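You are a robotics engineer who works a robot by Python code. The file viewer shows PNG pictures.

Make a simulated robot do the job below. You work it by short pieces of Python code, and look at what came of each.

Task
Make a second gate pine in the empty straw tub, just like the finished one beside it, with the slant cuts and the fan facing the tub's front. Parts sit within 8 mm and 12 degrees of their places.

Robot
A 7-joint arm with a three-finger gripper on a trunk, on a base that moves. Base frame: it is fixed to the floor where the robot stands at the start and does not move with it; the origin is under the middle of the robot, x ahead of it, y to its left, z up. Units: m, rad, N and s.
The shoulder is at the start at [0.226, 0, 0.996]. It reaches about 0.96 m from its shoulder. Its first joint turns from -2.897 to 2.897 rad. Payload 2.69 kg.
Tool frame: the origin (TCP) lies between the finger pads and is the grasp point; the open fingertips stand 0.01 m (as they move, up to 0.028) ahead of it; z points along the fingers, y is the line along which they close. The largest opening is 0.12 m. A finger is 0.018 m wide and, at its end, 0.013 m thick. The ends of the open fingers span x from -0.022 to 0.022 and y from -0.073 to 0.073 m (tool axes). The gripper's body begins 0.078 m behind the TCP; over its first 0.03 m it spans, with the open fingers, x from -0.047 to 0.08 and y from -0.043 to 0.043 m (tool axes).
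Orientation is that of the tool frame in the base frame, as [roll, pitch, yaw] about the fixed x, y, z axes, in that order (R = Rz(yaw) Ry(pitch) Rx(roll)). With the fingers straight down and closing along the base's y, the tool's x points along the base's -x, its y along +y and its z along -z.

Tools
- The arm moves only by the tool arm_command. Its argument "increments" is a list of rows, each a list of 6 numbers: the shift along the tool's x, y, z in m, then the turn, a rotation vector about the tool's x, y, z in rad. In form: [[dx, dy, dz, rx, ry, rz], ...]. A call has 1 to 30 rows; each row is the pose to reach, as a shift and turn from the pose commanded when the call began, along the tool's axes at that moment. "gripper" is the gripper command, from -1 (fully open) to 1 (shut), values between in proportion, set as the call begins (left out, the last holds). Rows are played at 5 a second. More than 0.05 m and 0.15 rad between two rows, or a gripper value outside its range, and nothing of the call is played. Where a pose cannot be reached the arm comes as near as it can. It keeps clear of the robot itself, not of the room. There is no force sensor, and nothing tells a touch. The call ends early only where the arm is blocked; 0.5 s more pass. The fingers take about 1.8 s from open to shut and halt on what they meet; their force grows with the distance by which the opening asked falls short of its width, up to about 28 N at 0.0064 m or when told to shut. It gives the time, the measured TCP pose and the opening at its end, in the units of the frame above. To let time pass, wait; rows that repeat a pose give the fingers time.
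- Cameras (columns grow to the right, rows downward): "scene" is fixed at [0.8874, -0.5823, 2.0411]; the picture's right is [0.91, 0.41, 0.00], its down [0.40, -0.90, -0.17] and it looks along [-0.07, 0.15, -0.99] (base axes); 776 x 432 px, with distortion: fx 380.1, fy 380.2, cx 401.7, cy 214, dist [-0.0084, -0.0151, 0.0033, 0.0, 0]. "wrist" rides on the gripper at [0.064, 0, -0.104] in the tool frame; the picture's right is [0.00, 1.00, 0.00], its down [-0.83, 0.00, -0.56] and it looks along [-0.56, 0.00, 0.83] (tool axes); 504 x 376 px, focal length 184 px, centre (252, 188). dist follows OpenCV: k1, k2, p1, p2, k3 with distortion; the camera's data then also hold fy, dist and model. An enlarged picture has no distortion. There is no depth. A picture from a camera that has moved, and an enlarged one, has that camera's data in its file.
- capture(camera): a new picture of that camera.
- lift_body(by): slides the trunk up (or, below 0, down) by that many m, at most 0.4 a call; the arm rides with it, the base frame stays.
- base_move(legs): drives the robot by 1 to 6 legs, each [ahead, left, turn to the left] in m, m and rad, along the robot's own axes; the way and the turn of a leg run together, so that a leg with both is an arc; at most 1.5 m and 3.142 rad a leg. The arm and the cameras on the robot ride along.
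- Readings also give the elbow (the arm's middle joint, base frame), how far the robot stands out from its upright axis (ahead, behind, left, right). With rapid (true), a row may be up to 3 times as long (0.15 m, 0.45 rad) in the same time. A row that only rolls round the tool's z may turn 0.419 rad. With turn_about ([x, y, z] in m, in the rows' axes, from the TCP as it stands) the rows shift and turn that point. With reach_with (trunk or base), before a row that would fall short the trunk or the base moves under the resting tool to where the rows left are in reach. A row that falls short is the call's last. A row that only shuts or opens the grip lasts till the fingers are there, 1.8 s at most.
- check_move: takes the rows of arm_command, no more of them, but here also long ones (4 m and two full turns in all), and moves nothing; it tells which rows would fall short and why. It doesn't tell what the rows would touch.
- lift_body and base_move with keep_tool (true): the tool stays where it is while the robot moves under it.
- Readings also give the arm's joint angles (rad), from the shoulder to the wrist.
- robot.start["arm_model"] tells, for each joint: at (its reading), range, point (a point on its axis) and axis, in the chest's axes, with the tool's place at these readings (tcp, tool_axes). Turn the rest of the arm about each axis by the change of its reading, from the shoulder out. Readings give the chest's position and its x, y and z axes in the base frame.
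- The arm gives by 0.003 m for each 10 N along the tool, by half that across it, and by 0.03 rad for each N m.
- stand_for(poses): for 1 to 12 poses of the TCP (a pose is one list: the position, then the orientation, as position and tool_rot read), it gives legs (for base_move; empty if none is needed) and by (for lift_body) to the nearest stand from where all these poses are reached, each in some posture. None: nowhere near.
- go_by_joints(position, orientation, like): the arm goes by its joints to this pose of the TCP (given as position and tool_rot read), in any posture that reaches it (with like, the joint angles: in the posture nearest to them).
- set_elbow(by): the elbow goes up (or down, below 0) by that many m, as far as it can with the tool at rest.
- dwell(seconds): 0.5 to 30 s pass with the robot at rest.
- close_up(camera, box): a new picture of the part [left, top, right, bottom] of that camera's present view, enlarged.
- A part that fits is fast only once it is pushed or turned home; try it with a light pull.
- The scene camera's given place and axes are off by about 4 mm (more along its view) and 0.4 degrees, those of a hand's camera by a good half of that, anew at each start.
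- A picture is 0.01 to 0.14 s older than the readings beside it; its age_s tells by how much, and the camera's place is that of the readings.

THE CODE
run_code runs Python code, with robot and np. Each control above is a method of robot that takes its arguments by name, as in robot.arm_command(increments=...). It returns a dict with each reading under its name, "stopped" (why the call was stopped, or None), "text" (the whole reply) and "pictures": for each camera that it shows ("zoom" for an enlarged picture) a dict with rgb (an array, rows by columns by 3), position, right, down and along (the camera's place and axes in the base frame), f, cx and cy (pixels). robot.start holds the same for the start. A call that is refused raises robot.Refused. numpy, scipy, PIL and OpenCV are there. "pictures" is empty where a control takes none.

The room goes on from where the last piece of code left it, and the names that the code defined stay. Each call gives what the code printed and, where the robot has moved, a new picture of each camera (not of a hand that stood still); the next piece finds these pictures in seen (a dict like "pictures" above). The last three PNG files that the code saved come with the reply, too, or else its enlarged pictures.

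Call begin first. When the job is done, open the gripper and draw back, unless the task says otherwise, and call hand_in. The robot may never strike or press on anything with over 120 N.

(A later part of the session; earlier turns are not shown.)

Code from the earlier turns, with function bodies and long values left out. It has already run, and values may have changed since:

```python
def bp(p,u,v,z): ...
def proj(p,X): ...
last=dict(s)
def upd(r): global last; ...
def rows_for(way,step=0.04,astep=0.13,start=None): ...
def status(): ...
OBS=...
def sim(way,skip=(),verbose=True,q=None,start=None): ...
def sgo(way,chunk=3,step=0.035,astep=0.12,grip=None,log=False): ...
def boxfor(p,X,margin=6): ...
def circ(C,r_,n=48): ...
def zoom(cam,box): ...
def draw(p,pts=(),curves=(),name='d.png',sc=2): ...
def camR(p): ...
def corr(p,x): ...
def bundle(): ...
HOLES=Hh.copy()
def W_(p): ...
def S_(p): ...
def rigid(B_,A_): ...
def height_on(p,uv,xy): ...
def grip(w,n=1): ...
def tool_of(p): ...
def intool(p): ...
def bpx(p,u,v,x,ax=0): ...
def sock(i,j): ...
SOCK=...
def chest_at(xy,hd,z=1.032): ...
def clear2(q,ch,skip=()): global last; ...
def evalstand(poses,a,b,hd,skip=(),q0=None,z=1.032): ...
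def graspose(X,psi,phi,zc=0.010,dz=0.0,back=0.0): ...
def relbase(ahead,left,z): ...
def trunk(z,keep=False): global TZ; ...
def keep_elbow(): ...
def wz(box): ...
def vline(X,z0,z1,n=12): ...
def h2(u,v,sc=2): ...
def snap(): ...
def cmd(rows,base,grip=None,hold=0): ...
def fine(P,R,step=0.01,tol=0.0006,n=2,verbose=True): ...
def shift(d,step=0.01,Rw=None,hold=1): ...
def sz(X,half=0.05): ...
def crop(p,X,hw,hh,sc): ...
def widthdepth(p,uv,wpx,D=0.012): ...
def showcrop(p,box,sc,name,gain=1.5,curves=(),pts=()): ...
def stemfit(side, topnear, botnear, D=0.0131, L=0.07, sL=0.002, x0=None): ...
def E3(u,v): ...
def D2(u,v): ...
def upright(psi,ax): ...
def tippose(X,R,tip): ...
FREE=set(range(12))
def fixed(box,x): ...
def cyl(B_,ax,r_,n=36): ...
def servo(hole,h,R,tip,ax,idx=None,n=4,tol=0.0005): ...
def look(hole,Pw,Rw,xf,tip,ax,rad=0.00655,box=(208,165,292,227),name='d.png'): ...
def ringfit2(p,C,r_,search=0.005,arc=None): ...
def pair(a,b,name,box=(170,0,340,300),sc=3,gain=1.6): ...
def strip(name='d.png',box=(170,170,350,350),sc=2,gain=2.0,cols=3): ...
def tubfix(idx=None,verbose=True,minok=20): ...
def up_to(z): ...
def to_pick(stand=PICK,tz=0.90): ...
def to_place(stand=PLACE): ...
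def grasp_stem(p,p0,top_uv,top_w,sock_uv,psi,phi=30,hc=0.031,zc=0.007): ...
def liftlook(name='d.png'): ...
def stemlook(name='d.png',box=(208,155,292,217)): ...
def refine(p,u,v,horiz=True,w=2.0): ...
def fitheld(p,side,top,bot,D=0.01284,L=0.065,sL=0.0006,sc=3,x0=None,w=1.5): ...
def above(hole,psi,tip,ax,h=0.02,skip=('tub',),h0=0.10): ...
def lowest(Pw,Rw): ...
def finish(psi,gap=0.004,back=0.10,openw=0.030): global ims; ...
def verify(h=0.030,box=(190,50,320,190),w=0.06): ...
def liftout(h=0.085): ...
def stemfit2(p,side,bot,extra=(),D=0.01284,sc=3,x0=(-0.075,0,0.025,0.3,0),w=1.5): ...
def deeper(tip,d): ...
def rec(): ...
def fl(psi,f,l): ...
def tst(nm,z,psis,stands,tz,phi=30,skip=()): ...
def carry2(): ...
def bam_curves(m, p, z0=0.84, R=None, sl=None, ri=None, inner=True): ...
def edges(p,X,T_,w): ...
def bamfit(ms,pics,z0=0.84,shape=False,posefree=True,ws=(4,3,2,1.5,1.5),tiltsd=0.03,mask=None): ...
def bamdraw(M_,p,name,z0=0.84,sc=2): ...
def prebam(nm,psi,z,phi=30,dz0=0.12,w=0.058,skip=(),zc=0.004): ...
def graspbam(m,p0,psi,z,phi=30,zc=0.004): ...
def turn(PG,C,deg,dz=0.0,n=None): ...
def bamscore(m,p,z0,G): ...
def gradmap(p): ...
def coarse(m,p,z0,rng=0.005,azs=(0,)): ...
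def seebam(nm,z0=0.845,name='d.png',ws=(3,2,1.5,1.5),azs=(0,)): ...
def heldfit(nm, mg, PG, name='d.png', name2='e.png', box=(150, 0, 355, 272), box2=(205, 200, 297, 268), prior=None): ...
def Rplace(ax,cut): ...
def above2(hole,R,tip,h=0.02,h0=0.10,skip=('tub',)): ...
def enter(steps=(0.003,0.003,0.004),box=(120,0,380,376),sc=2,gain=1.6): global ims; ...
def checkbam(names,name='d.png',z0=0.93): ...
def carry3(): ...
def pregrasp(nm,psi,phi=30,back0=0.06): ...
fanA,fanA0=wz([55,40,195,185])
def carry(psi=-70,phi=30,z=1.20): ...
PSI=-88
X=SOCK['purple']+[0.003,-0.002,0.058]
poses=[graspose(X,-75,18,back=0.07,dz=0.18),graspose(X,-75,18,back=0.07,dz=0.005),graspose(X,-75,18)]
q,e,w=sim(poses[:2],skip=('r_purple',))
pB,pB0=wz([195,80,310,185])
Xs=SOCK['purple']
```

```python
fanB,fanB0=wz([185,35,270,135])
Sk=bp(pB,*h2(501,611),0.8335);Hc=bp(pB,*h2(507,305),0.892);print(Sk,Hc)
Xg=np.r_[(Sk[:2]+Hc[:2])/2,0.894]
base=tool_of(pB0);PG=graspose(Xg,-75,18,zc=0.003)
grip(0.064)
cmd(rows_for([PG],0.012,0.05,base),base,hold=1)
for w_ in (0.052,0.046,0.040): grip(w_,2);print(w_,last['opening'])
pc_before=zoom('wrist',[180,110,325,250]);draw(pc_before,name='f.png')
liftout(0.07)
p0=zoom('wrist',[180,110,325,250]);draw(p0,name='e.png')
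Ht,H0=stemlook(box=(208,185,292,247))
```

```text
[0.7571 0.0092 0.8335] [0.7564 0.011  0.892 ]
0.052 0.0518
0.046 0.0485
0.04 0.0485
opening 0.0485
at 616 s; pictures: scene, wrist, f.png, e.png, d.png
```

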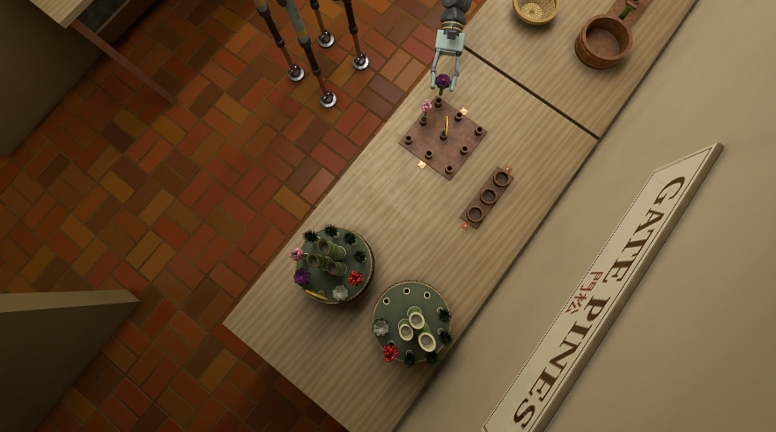

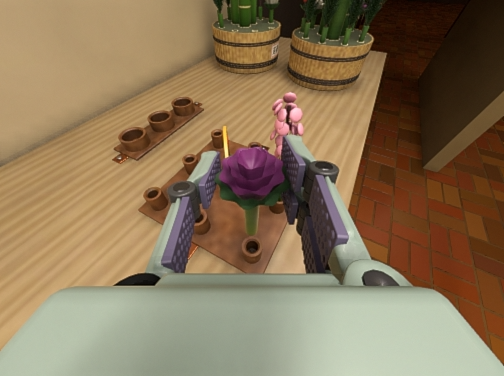

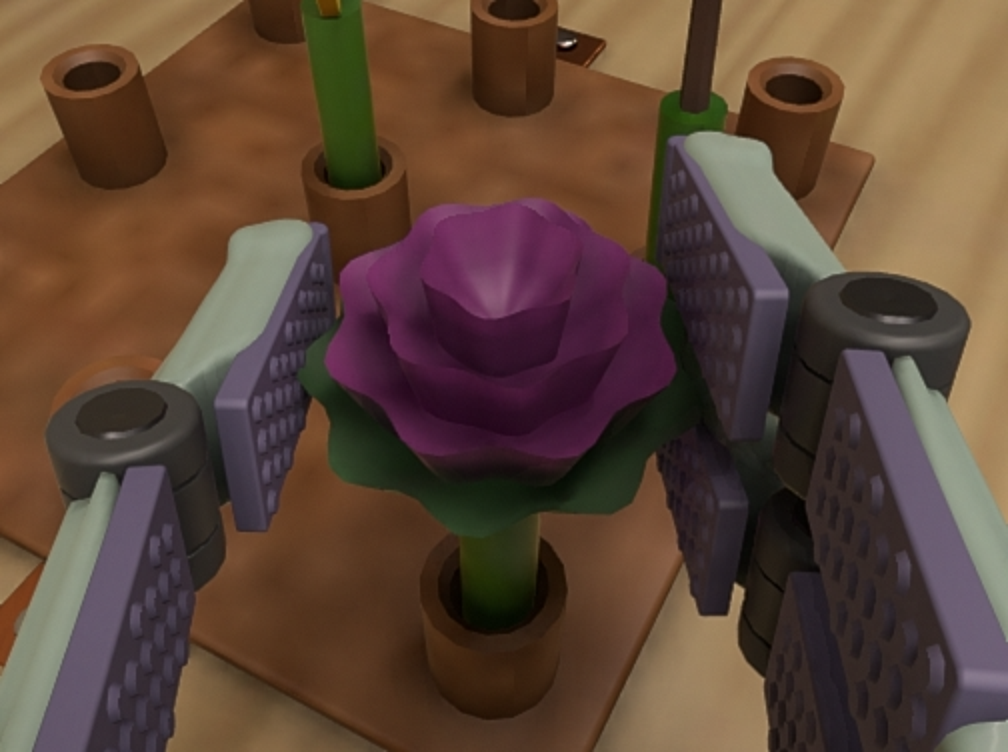

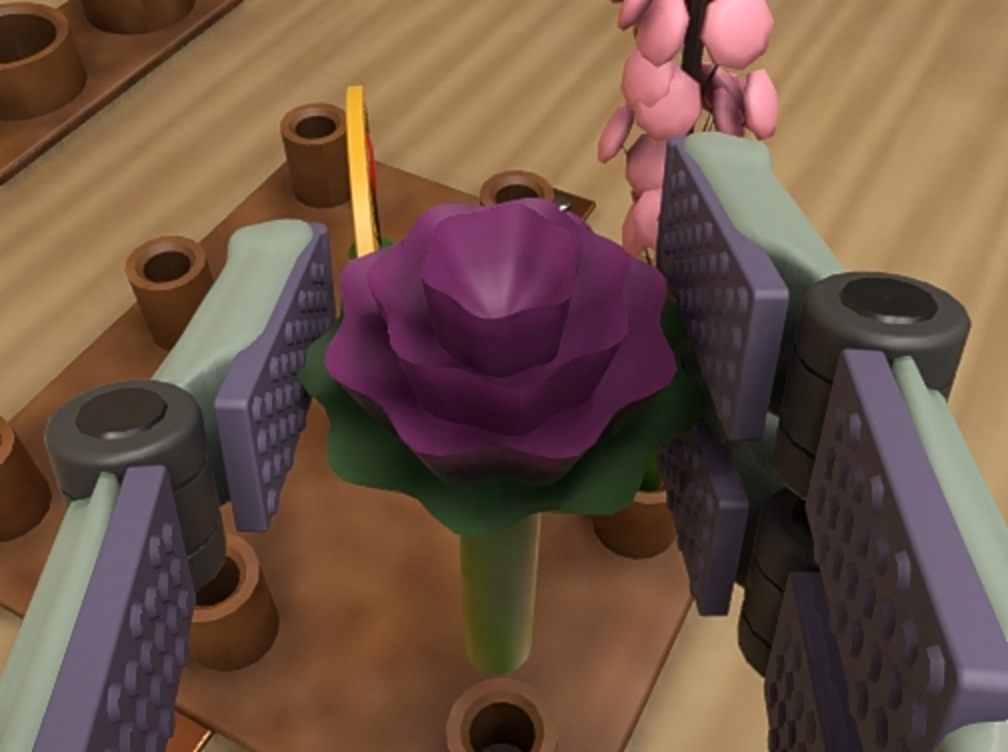

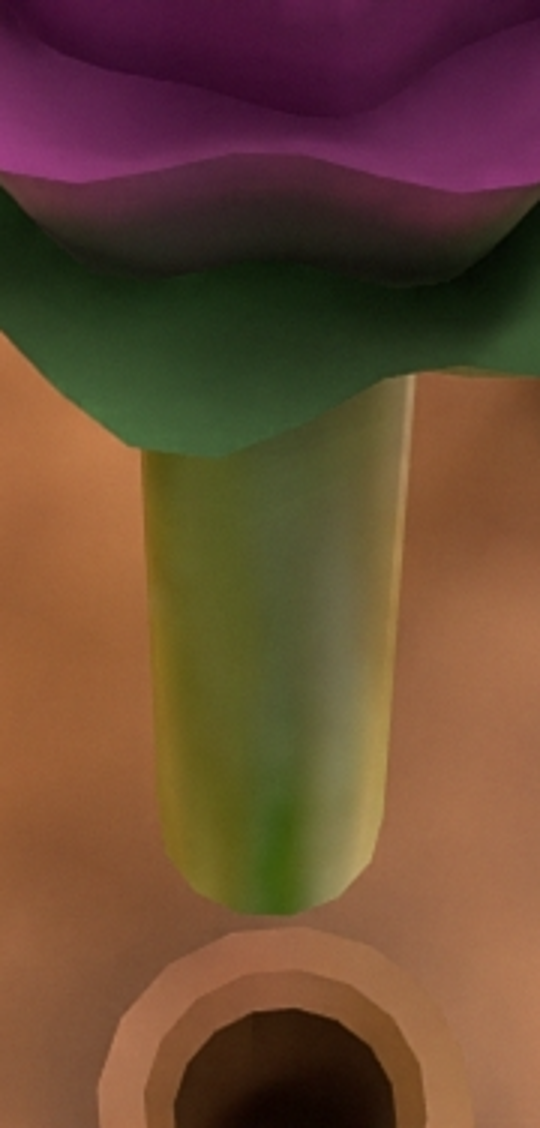

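```python
Ge=intool(p0)
side=[(142,480),(148,590),(155,700),(160,800),(414,400),(404,540),(394,680),(385,790)];bot=[(268,915),(205,900),(335,897)]
TIP,AX=stemfit2(Ht,side,bot)
TIP,AX=stemfit2(Ht,side,bot,extra=[lambda B_,ax:(proj(Ge,B_+0.100*ax)[0]-np.array(h2(500,258)))/3.0])
Gb=intool(pc_before);print('socket in tool',widthdepth(Gb,h2(494,592),146/2,0.026),'axis pt',TIP+0.021*AX)
TIP=deeper(TIP,0.0005)
OBS.pop('r_purple')
to_place();hole=0;PSI=-78
RP=above(hole,PSI,TIP,AX,h0=0.12)
Pw,Rw,xf=servo(hole,0.012,RP,TIP,AX,n=1)
Pw,Rw,xf=servo(hole,0.004,RP,TIP,AX,tol=0.0006)
look(hole,Pw,Rw,xf,TIP,AX,0.0064,box=(208,195,292,257))
```

```text
bottom [-0.0772  0.0014  0.0264] pitch 18.8 side -0.1 res [-0.3  0.3  0.4 -0.3  0.1 -0.1 -0.   0.  -0.5  0.2  0.5]
bottom [-0.0771  0.0014  0.0263] pitch 18.7 side -0.1 res [-0.3  0.3  0.3 -0.4  0.2 -0.1 -0.1 -0.1 -0.5  0.2  0.5  0.4  0.1]
socket in tool [-0.0593  0.0005  0.0216] axis pt [-0.0572  0.0014  0.0195]
base [0.1582, -0.2684, -0.226] [ 0.2169 -0.2237] None
t 626.9 P [ 0.8594 -0.5119  1.1992] rpy [ 3.125 -1.052 -1.209] open 0.0485 
 q [-1.225  1.941  1.084  1.806  0.808  0.897  0.272] elbow [0.5829, -0.0571, 1.1773] chest [0.28, -0.2939, 1.0318] stopped None
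sim: err 0.0 clear (0.074, 'hand', 'model') q [-0.97  1.98  1.76  1.8  -0.15  0.38  1.47] elbow [ 0.65 -0.12  1.17]
t 631.9 P [ 0.9169 -0.6062  1.0122] rpy [-3.129 -1.245 -1.375] open 0.0485 
 q [-0.984  1.895  1.688  1.803  0.138  0.377  1.234] elbow [0.6501, -0.1077, 1.1435] chest [0.2795, -0.2927, 1.0321] stopped None
rings [(0, 52, 8.2)] corr [ 0.3 -0.2  0.6] res 0.2  tip err mm [ 0.3 -0.8  7.8] axis [-0.0029  0.0002  1.    ]
rings [(0, 41, 8.18)] corr [ 0.   0.1 -0.1] res 0.0  tip err mm [-1.5 -0.2 -0.2] axis [-0.0015 -0.0025  1.    ]
rings [(0, 41, 8.19)] corr [0.  0.1 0. ] res 0.0  tip err mm [-1.4 -0.2  7.7] axis [-0.0016 -0.0025  1.    ]
rings [(0, 23, 8.18)] corr [-0.8 -0.4  0.1] res 0.0  tip err mm [ 1.1  0.7 -0.6] axis [-0.0016 -0.0011  1.    ]
rings [(0, 34, 8.19)] corr [ 0.2 -0.9  0.4] res 0.2  tip err mm [0.1 0.3 1.1] axis [-0.0013 -0.001   1.    ]
at 634 s; pictures: scene, wrist, d.png
```

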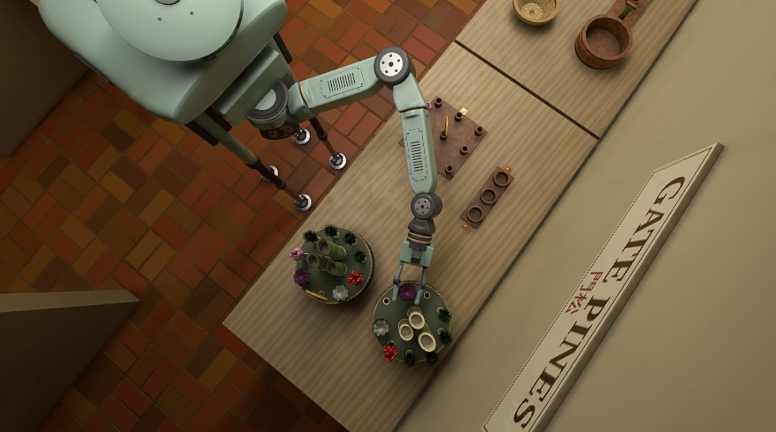

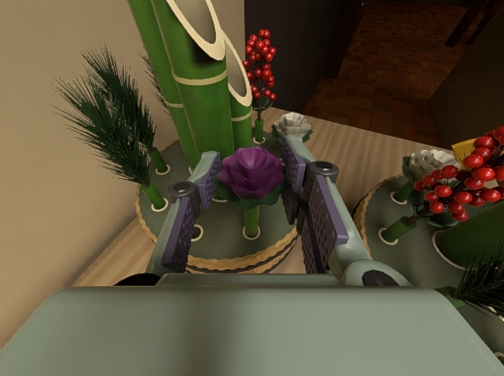

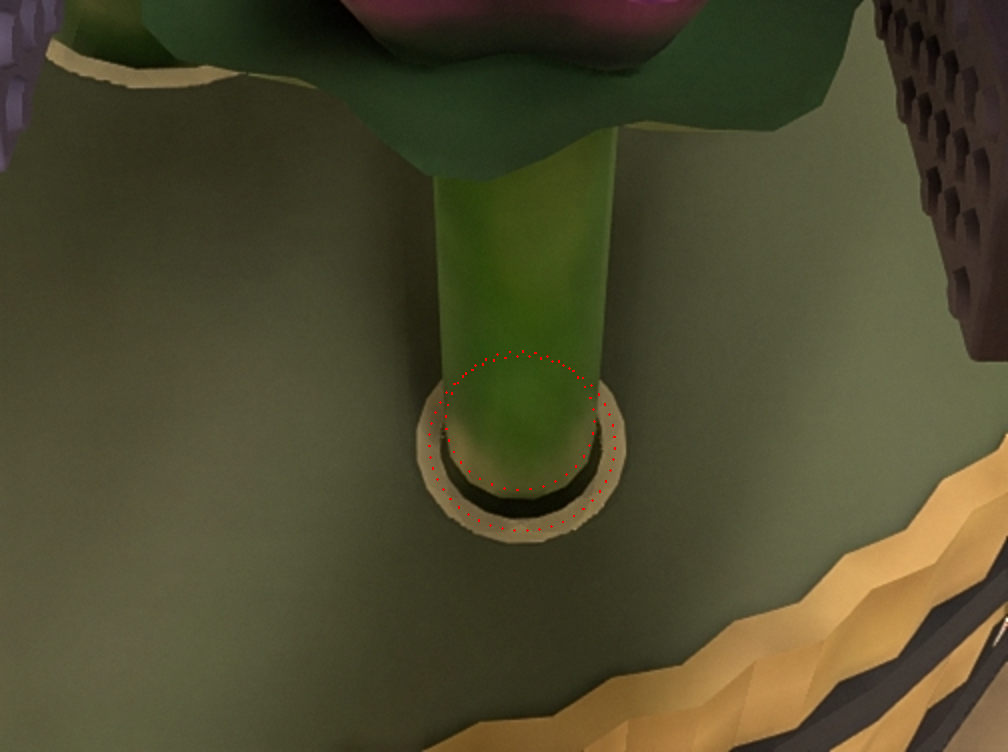

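```python
RBOX=[208,195,292,257]
ims=[];shift(fl(PSI,0.0009,0)+[0,0,-0.0035],step=0.004);rec()
for d in (0.003,0.004): shift([0,0,-d],step=0.003);rec()
strip(box=(160,0,370,376),gain=1.7)
```

```text
tip-hole [-0.9  1.2  2. ] open 0.0485
tip-hole [ 0.7  0.9 -2.2] open 0.0485
tip-hole [-0.5  2.7 -7.4] open 0.0485
at 637 s; pictures: scene, wrist, d.png
```

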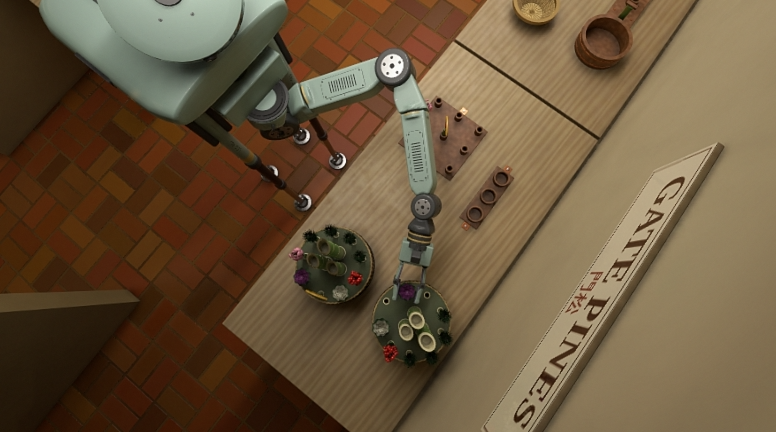

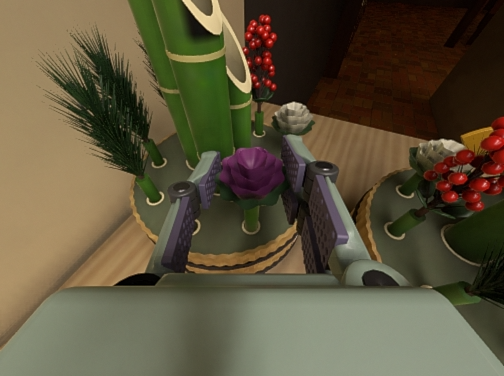

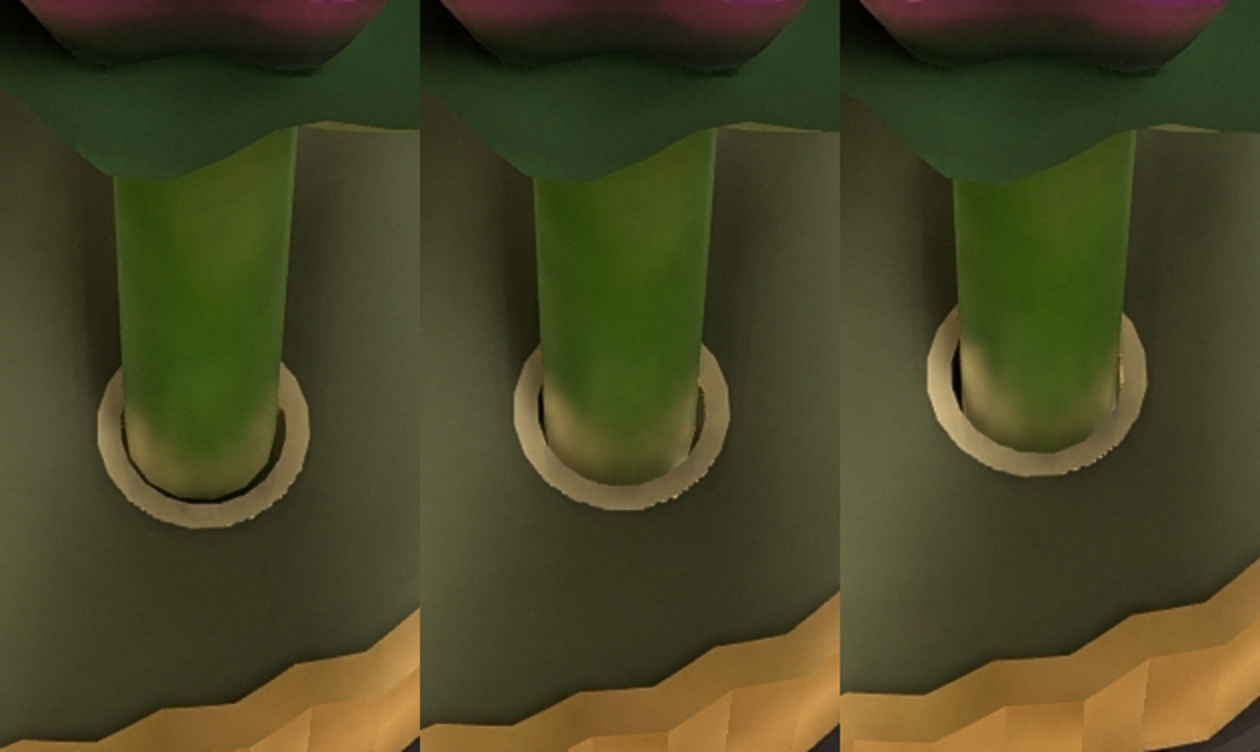

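```python
RBOX=[190,160,310,250];ims=[]
shift(fl(PSI,0.001,0)+[0,0,-0.008],step=0.003);rec()
for d in (0.008,0.009): shift([0,0,-d],step=0.003);rec()
grip(0.053);grip(0.060);upd(robot.dwell(seconds=0.5));rec();strip('e.png',box=(100,0,400,376),sc=1,gain=1.6,cols=4)
shift(fl(PSI,-0.045,0)+[0,0,0.005],step=0.012);shift(fl(PSI,-0.04,0.005)+[0,0,0.02],step=0.02);FREE.discard(0)
verify(box=(150,40,350,210),w=0.07);OBS['t0']=(HOLES[0,:2],0.026,0.98)
```

```text
tip-hole [  0.1   0.5 -15.2] open 0.0485
tip-hole [  0.1   1.6 -23.6] open 0.0485
tip-hole [  0.1   0.7 -30.7] open 0.0485
tip-hole [  0.2   0.7 -30.7] open 0.0598
rings [(1, 50, 8.21), (8, 64, 8.21)] corr [ 0.1 -0.1  0.3] res 0.7
at 645 s; pictures: scene, wrist, e.png, d.png
```

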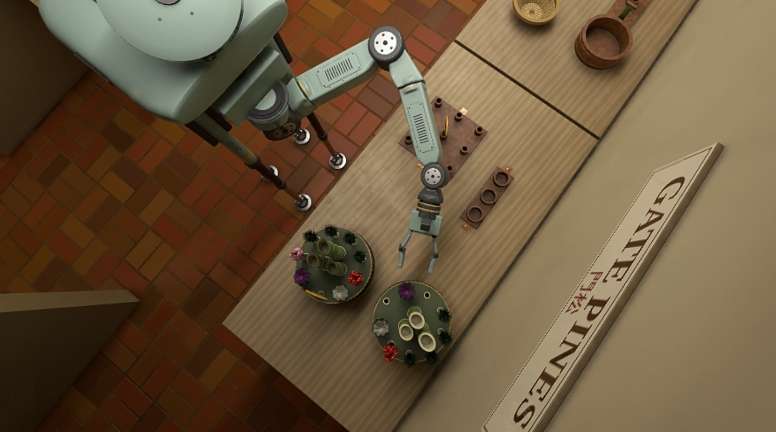

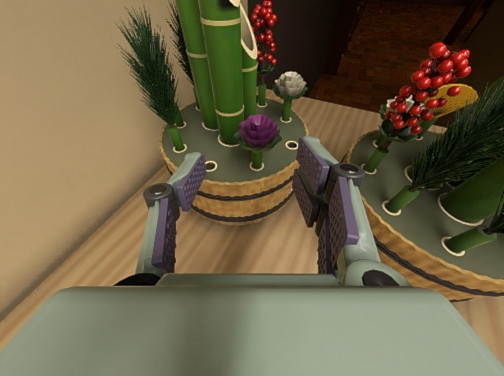

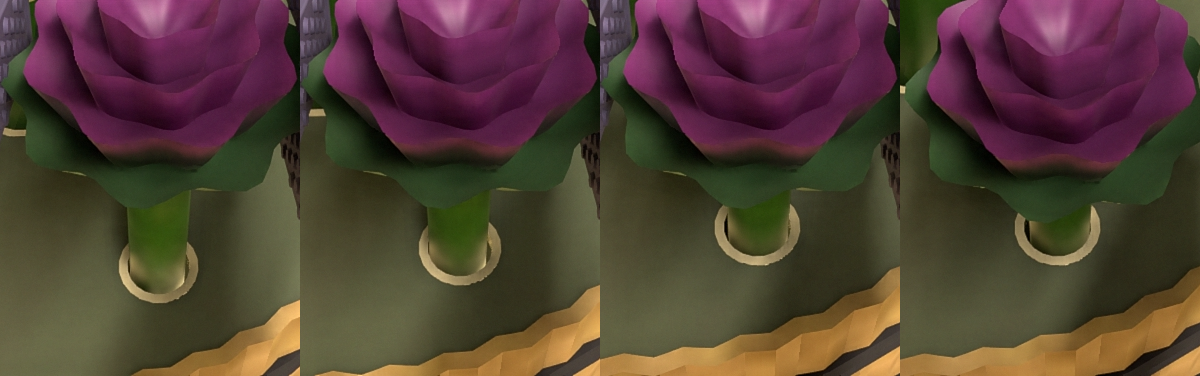

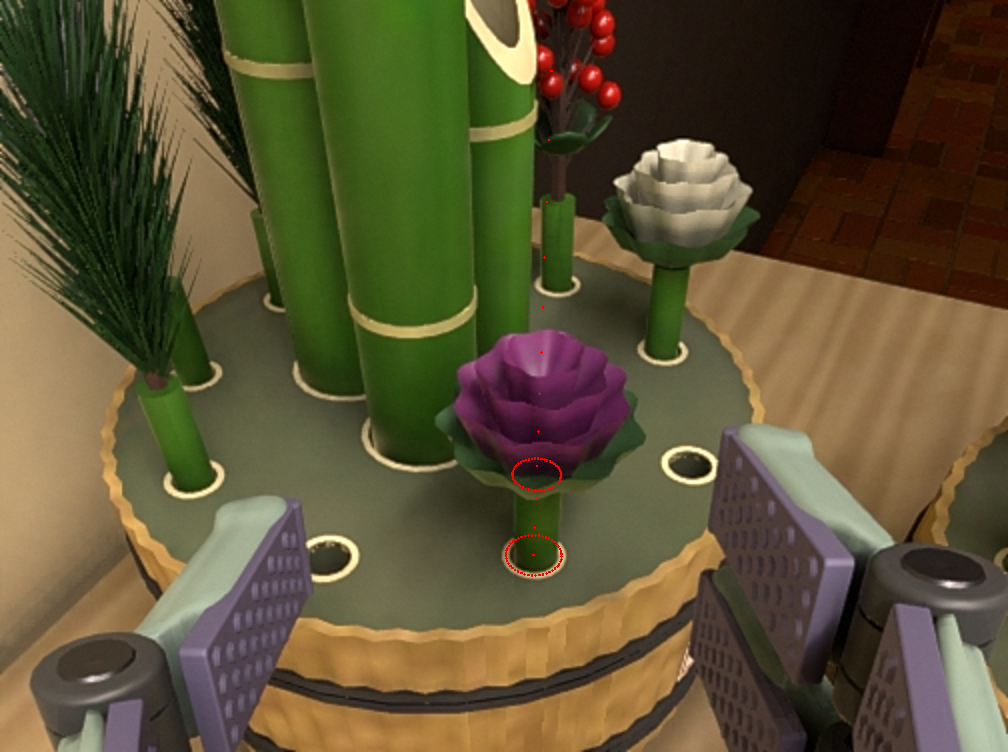

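```python
grip(0.035);to_pick((-0.02,0.33),0.88)
pB,pB0=pregrasp('plum',-90)
```

```text
base [0.045, 0.3216, -0.22] [-0.0319  0.3232] None
t 656.9 P [0.7498 0.0754 1.1995] rpy [-3.13  -1.051 -1.222] open 0.0347 
 q [-1.134  1.831  0.979  1.782  0.991  1.023  0.161] elbow [0.4956, 0.5205, 1.1362] chest [0.169, 0.2922, 1.0217] stopped None
sim: err 0.0 clear (np.float64(0.08), 'hand', 'table') q [-0.96  2.    1.61  1.82  0.33  0.62  1.01] elbow [0.53 0.46 1.03]
t 666.2 P [ 0.7382 -0.0395  0.8738] rpy [ 3.131 -1.046 -1.562] open 0.0347 
 q [-0.951  1.922  1.552  1.822  0.49   0.649  0.878] elbow [0.5393, 0.4678, 1.0018] chest [0.1683, 0.2916, 0.881] stopped None
at 666 s; pictures: scene, wrist, d.png
```

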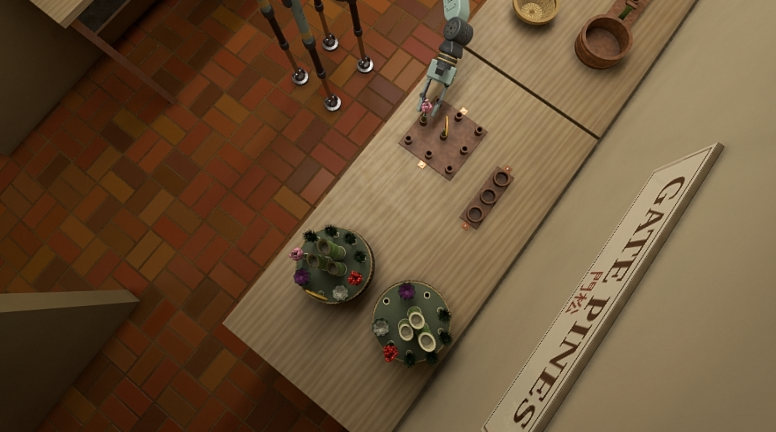

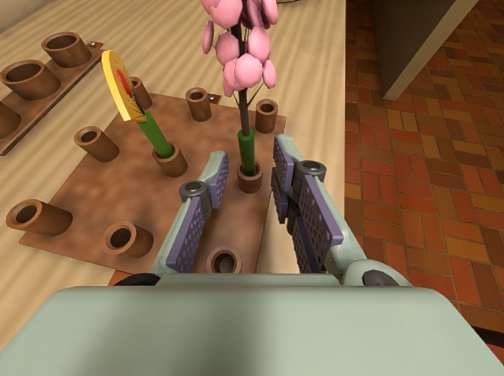

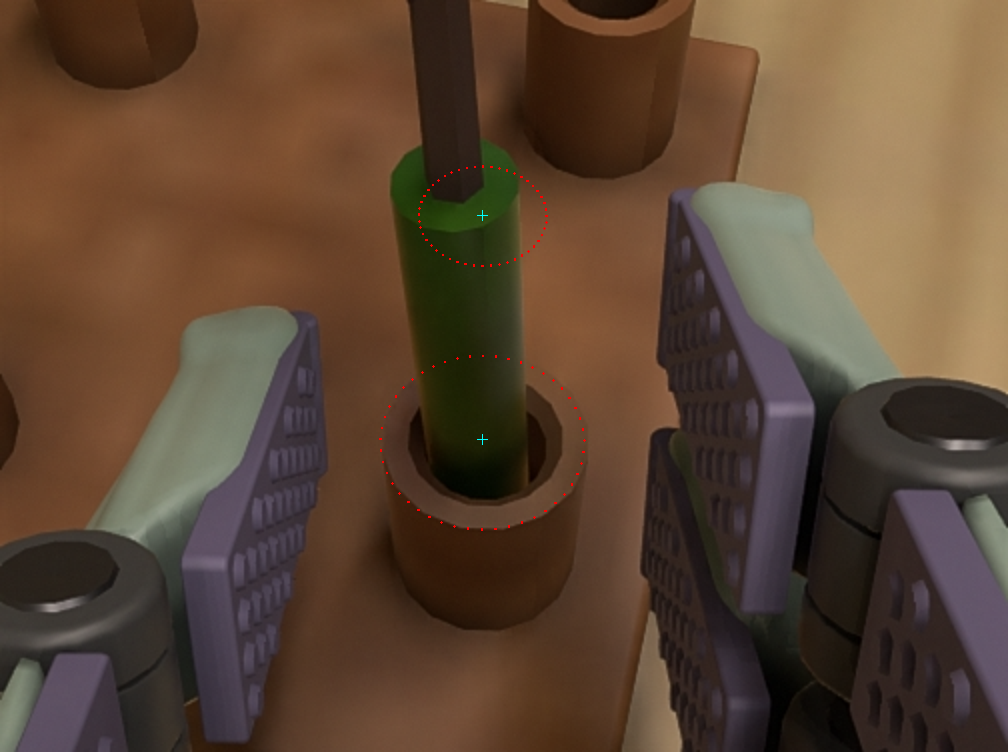

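```python
fanC,fanC0=wz([80,35,200,185])
grasp_stem(pB,pB0,(455,185),130,(485,441),-90,hc=0.030)
liftout();Ht,H0=stemlook(box=(208,155,292,217))
```

```text
top [ 0.7411 -0.0739  0.8784] sock [ 0.738  -0.0725  0.8335] lean mm [ 3.1 -1.5 44.9]
opening 0.0151
opening 0.0125
at 672 s; pictures: scene, wrist, d.png
```

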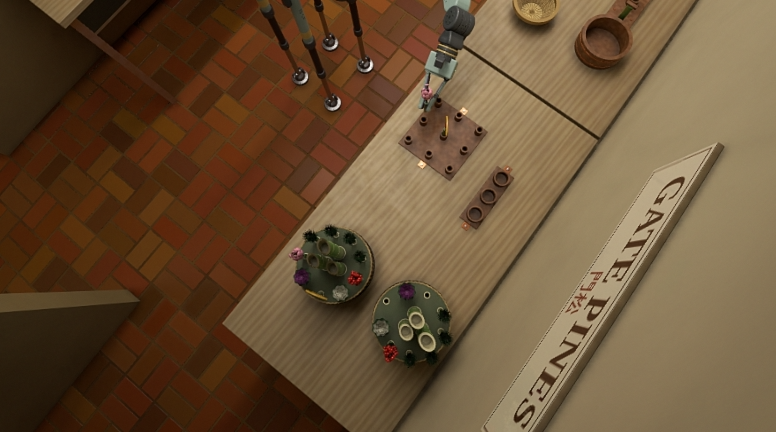

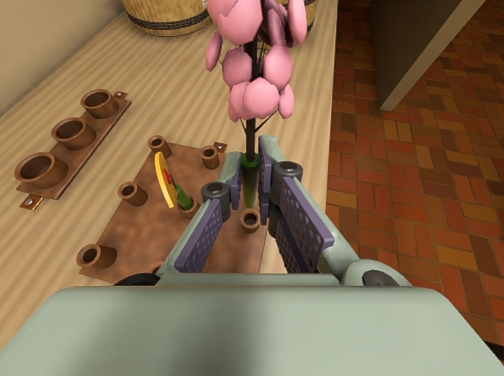

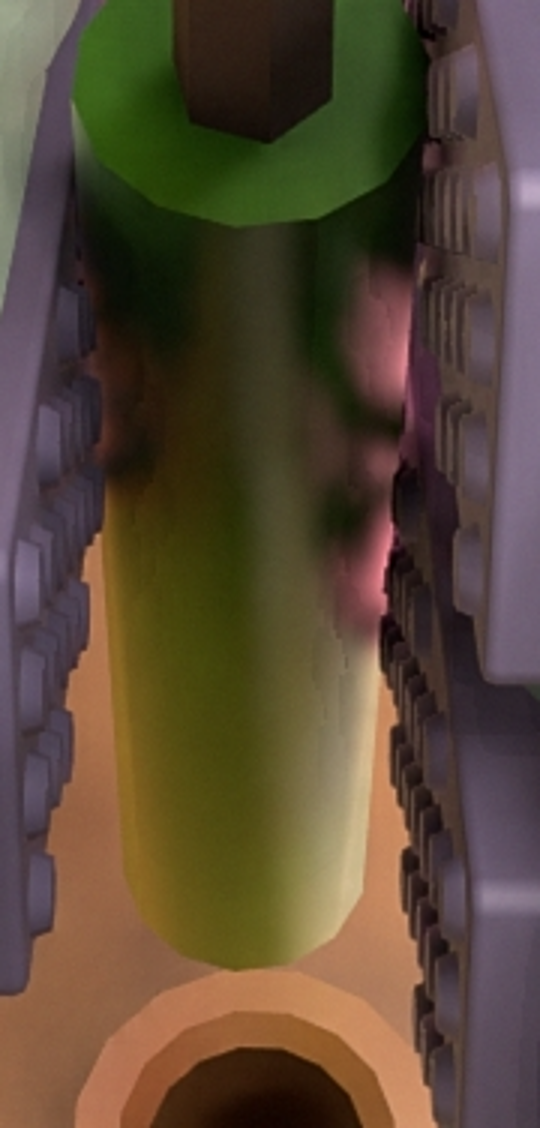

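```python
TIP,AX=fitheld(Ht,[(72,100),(107,580),(116,740),(124,870),(410,310),(378,660),(371,780),(364,875)],[(243,227),(165,208),(320,217),(380,180)],[(243,970),(180,955),(305,955)])
OBS.pop('r_plum')
to_place();hole=1;PSI=-93
RP=above(hole,PSI,TIP,AX,h0=0.15)
Pw,Rw,xf=servo(hole,0.012,RP,TIP,AX,n=1)
Pw,Rw,xf=servo(hole,0.004,RP,TIP,AX,tol=0.0006)
look(hole,Pw,Rw,xf,TIP,AX,0.0064)
```

```text
top [0.0131 0.0001 0.0024] bottom [-0.0452 -0.0003  0.0311] L 0.065 pitch for upright 26.2 side tilt 0.3 res [ 0.  -0.1  0.3 -0.  -0.3  0.5 -1.   0.3  0.2  0.1 -0.1  0.4 -0.5 -0.1  0.2 -0.1]
base [0.1437, -0.2813, -0.239] [ 0.2058 -0.2396] None
t 683.9 P [ 0.8471 -0.5243  1.2004] rpy [-3.138 -1.05  -1.23 ] open 0.0125 
 q [-1.232  1.936  1.073  1.81   0.81   0.904  0.281] elbow [0.5725, -0.0693, 1.178] chest [0.2696, -0.309, 1.0324] stopped None
sim: err 0.0 clear (0.062, 'cam', 't2') q [-0.72  1.99  2.04  1.25 -0.19  0.98  1.59] elbow [ 0.68 -0.2   1.17]
t 689.4 P [ 0.9783 -0.5882  0.9865] rpy [ 3.134 -1.116 -1.61 ] open 0.0125 
 q [-0.754  1.892  1.878  1.246  0.028  0.967  1.459] elbow [0.6835, -0.1873, 1.1357] chest [0.2697, -0.3093, 1.0325] stopped None
rings [(1, 45, 8.18)] corr [ 0.3 -0.   0.1] res 0.0  tip err mm [ 2.9 -2.4  7.8] axis [-0.0044  0.0008  1.    ]
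rings [(1, 45, 8.16)] corr [ 0.9 -1.   0.1] res 0.0  tip err mm [0.6 0.6 1.4] axis [-0.0035  0.001   1.    ]
rings [(1, 45, 8.16)] corr [ 0.9 -1.   0.2] res 0.0  tip err mm [0.6 0.6 9.4] axis [-0.0035  0.001   1.    ]
rings [(1, 36, 8.2)] corr [ 0.4 -0.8  0.3] res 0.3  tip err mm [-0.5  0.   1. ] axis [-0.0043  0.0007  1.    ]
at 691 s; pictures: scene, wrist, d.png
```

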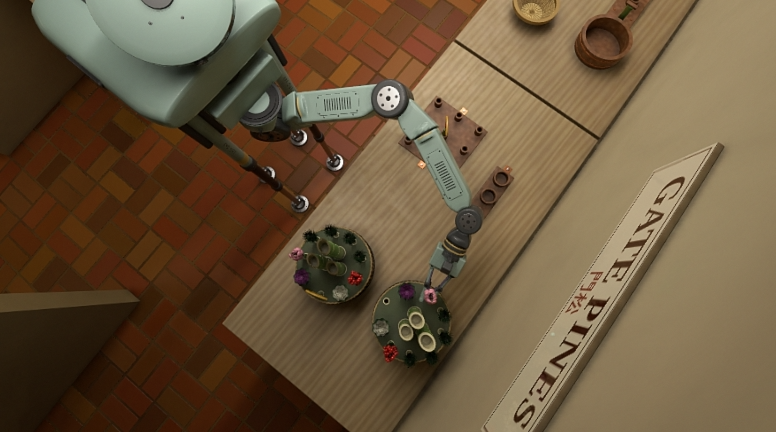

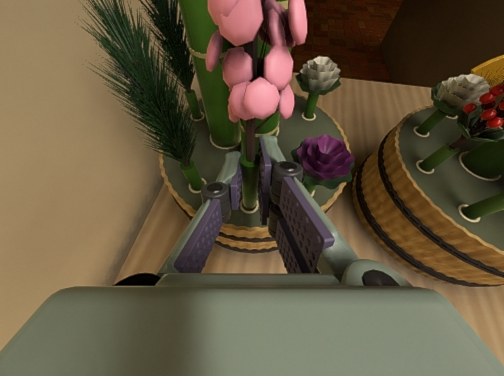

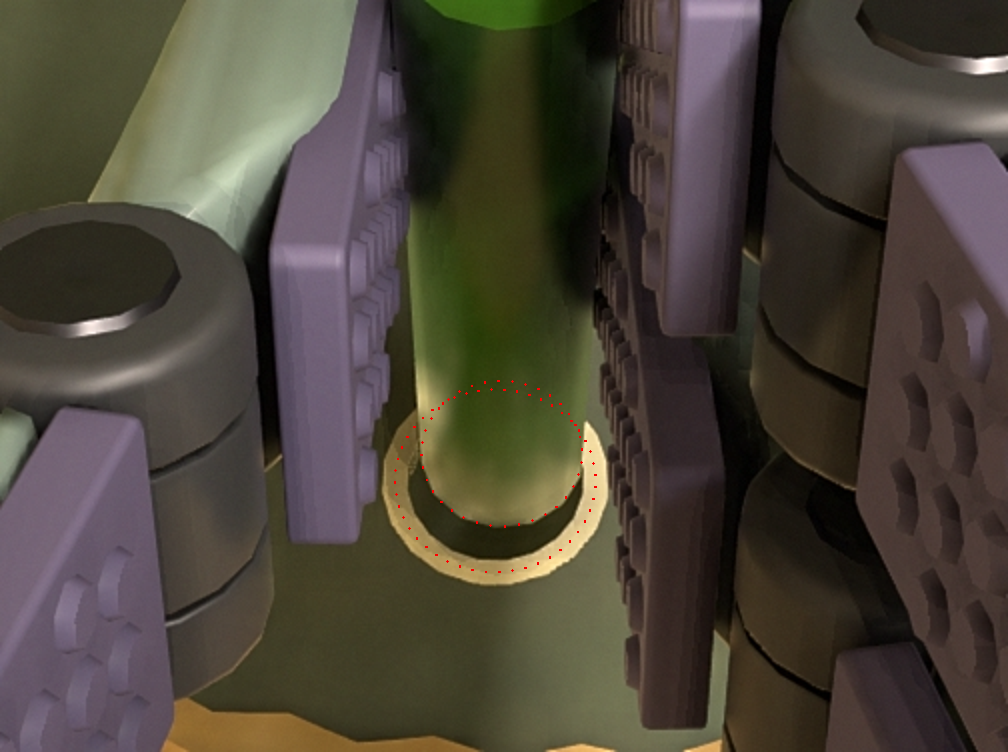

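```python
RBOX=[208,160,292,222]
ims=[];shift([0.0004,0,-0.0035],step=0.004);rec()
for d in (0.003,0.004): shift([0,0,-d],step=0.003);rec()
strip(box=(160,0,370,376),gain=1.7)
```

```text
tip-hole [0.2 0.4 0.1] open 0.0125
tip-hole [-0.3  1.4 -1.9] open 0.0125
tip-hole [ 0.6  1.2 -6.1] open 0.0125
at 693 s; pictures: scene, wrist, d.png
```

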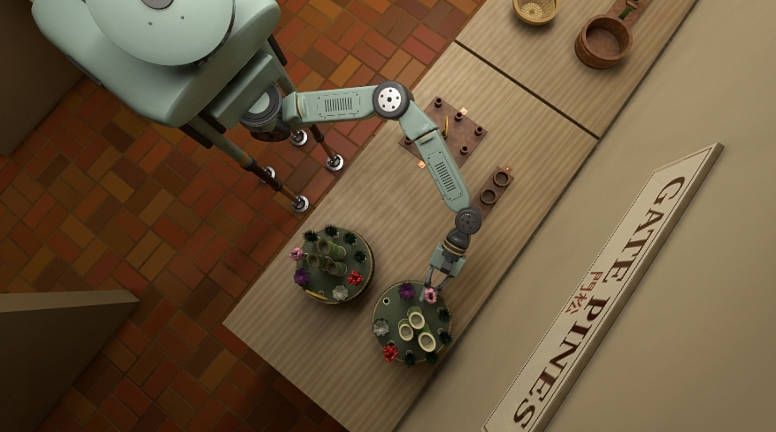

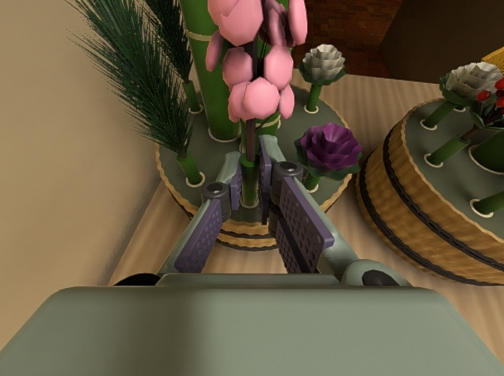

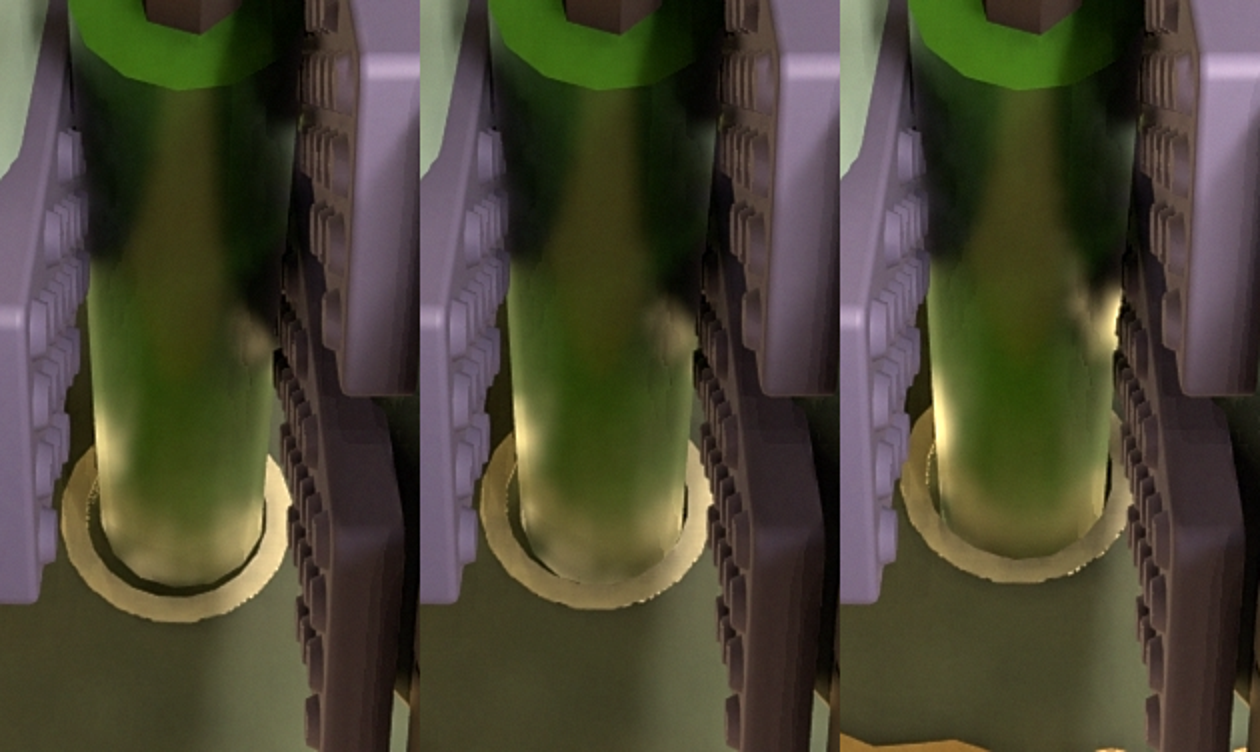

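```python
finish(PSI,gap=0.003,openw=0.024);verify();OBS['t1']=(HOLES[1,:2],0.026,1.05)
```

```text
down 0.0153
tip-hole [  0.3   0.6 -13.7] open 0.0125
tip-hole [ -0.5   0.5 -22.5] open 0.0125
tip-hole [ -1.3   0.3 -21.4] open 0.0241
no ring seen
at 701 s; pictures: scene, wrist, e.png, d.png
```

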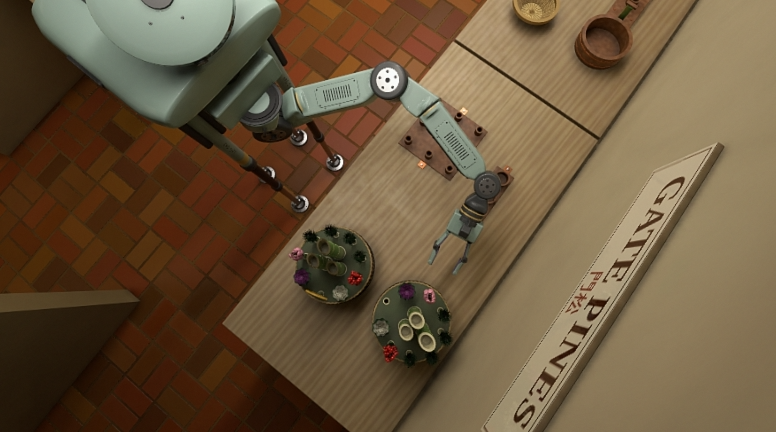

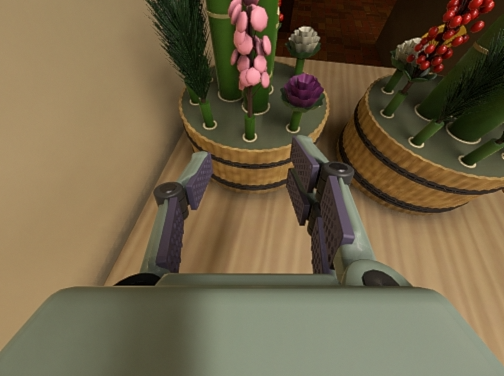

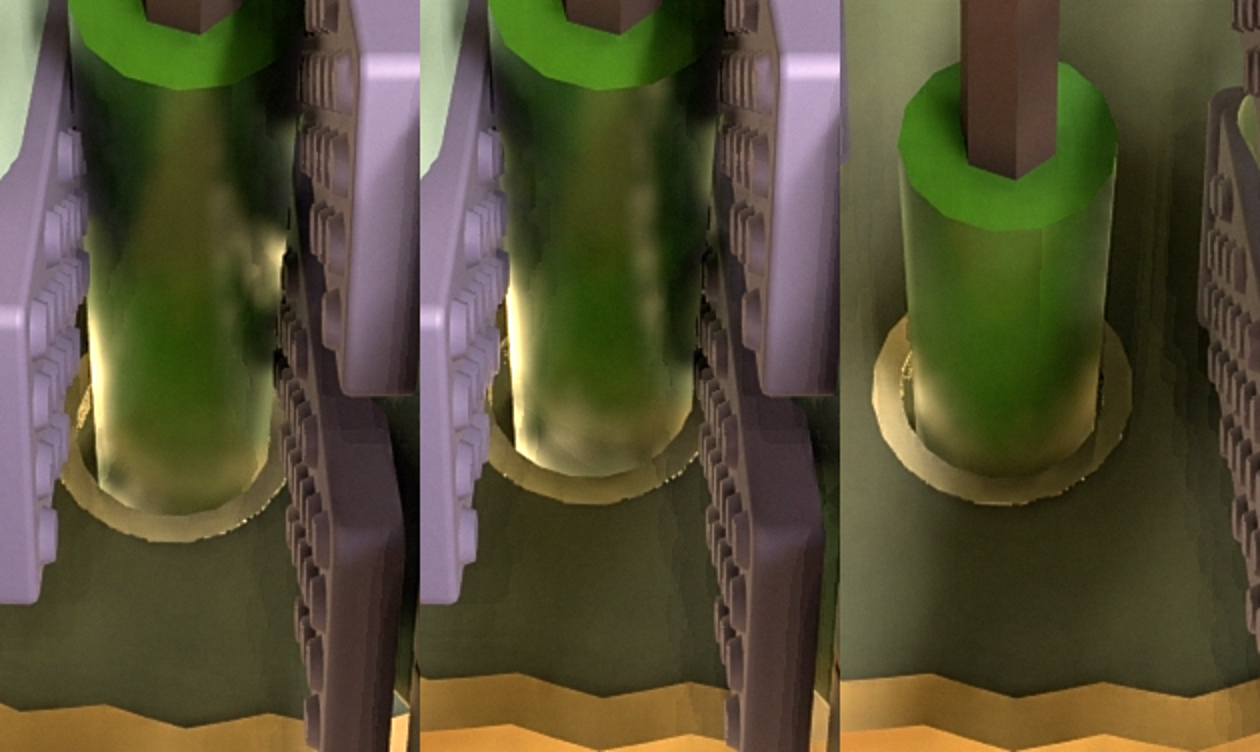

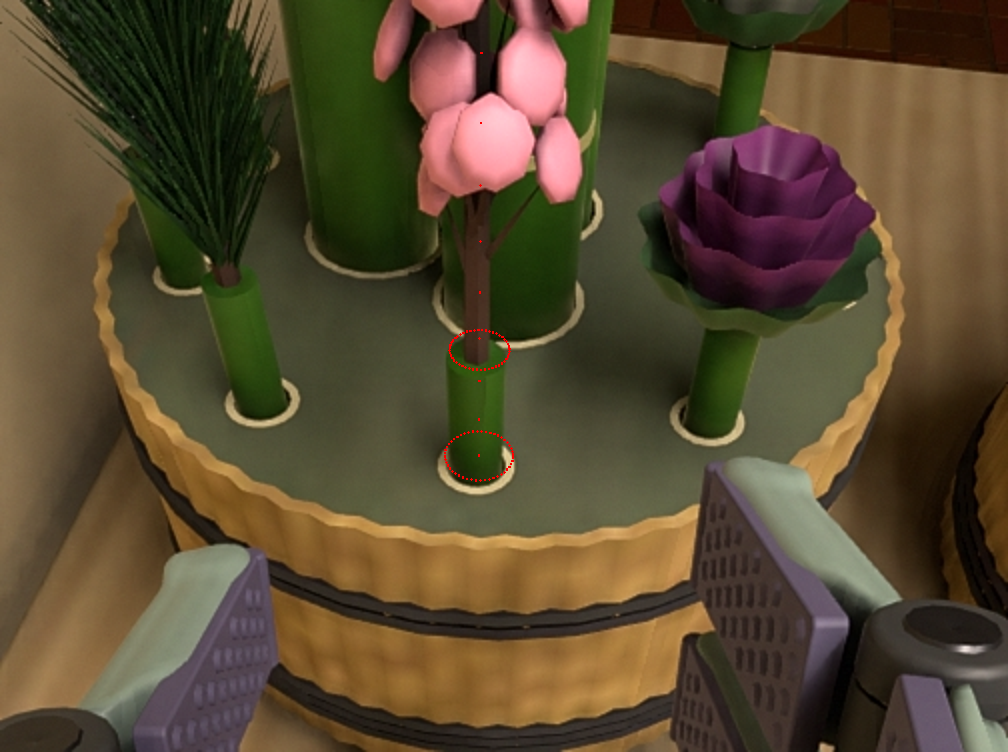

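```python
draw(fanA,name='d.png');draw(fanB,name='e.png');draw(fanC,name='f.png')
```

```text
at 701 s; pictures: d.png, e.png, f.png
```

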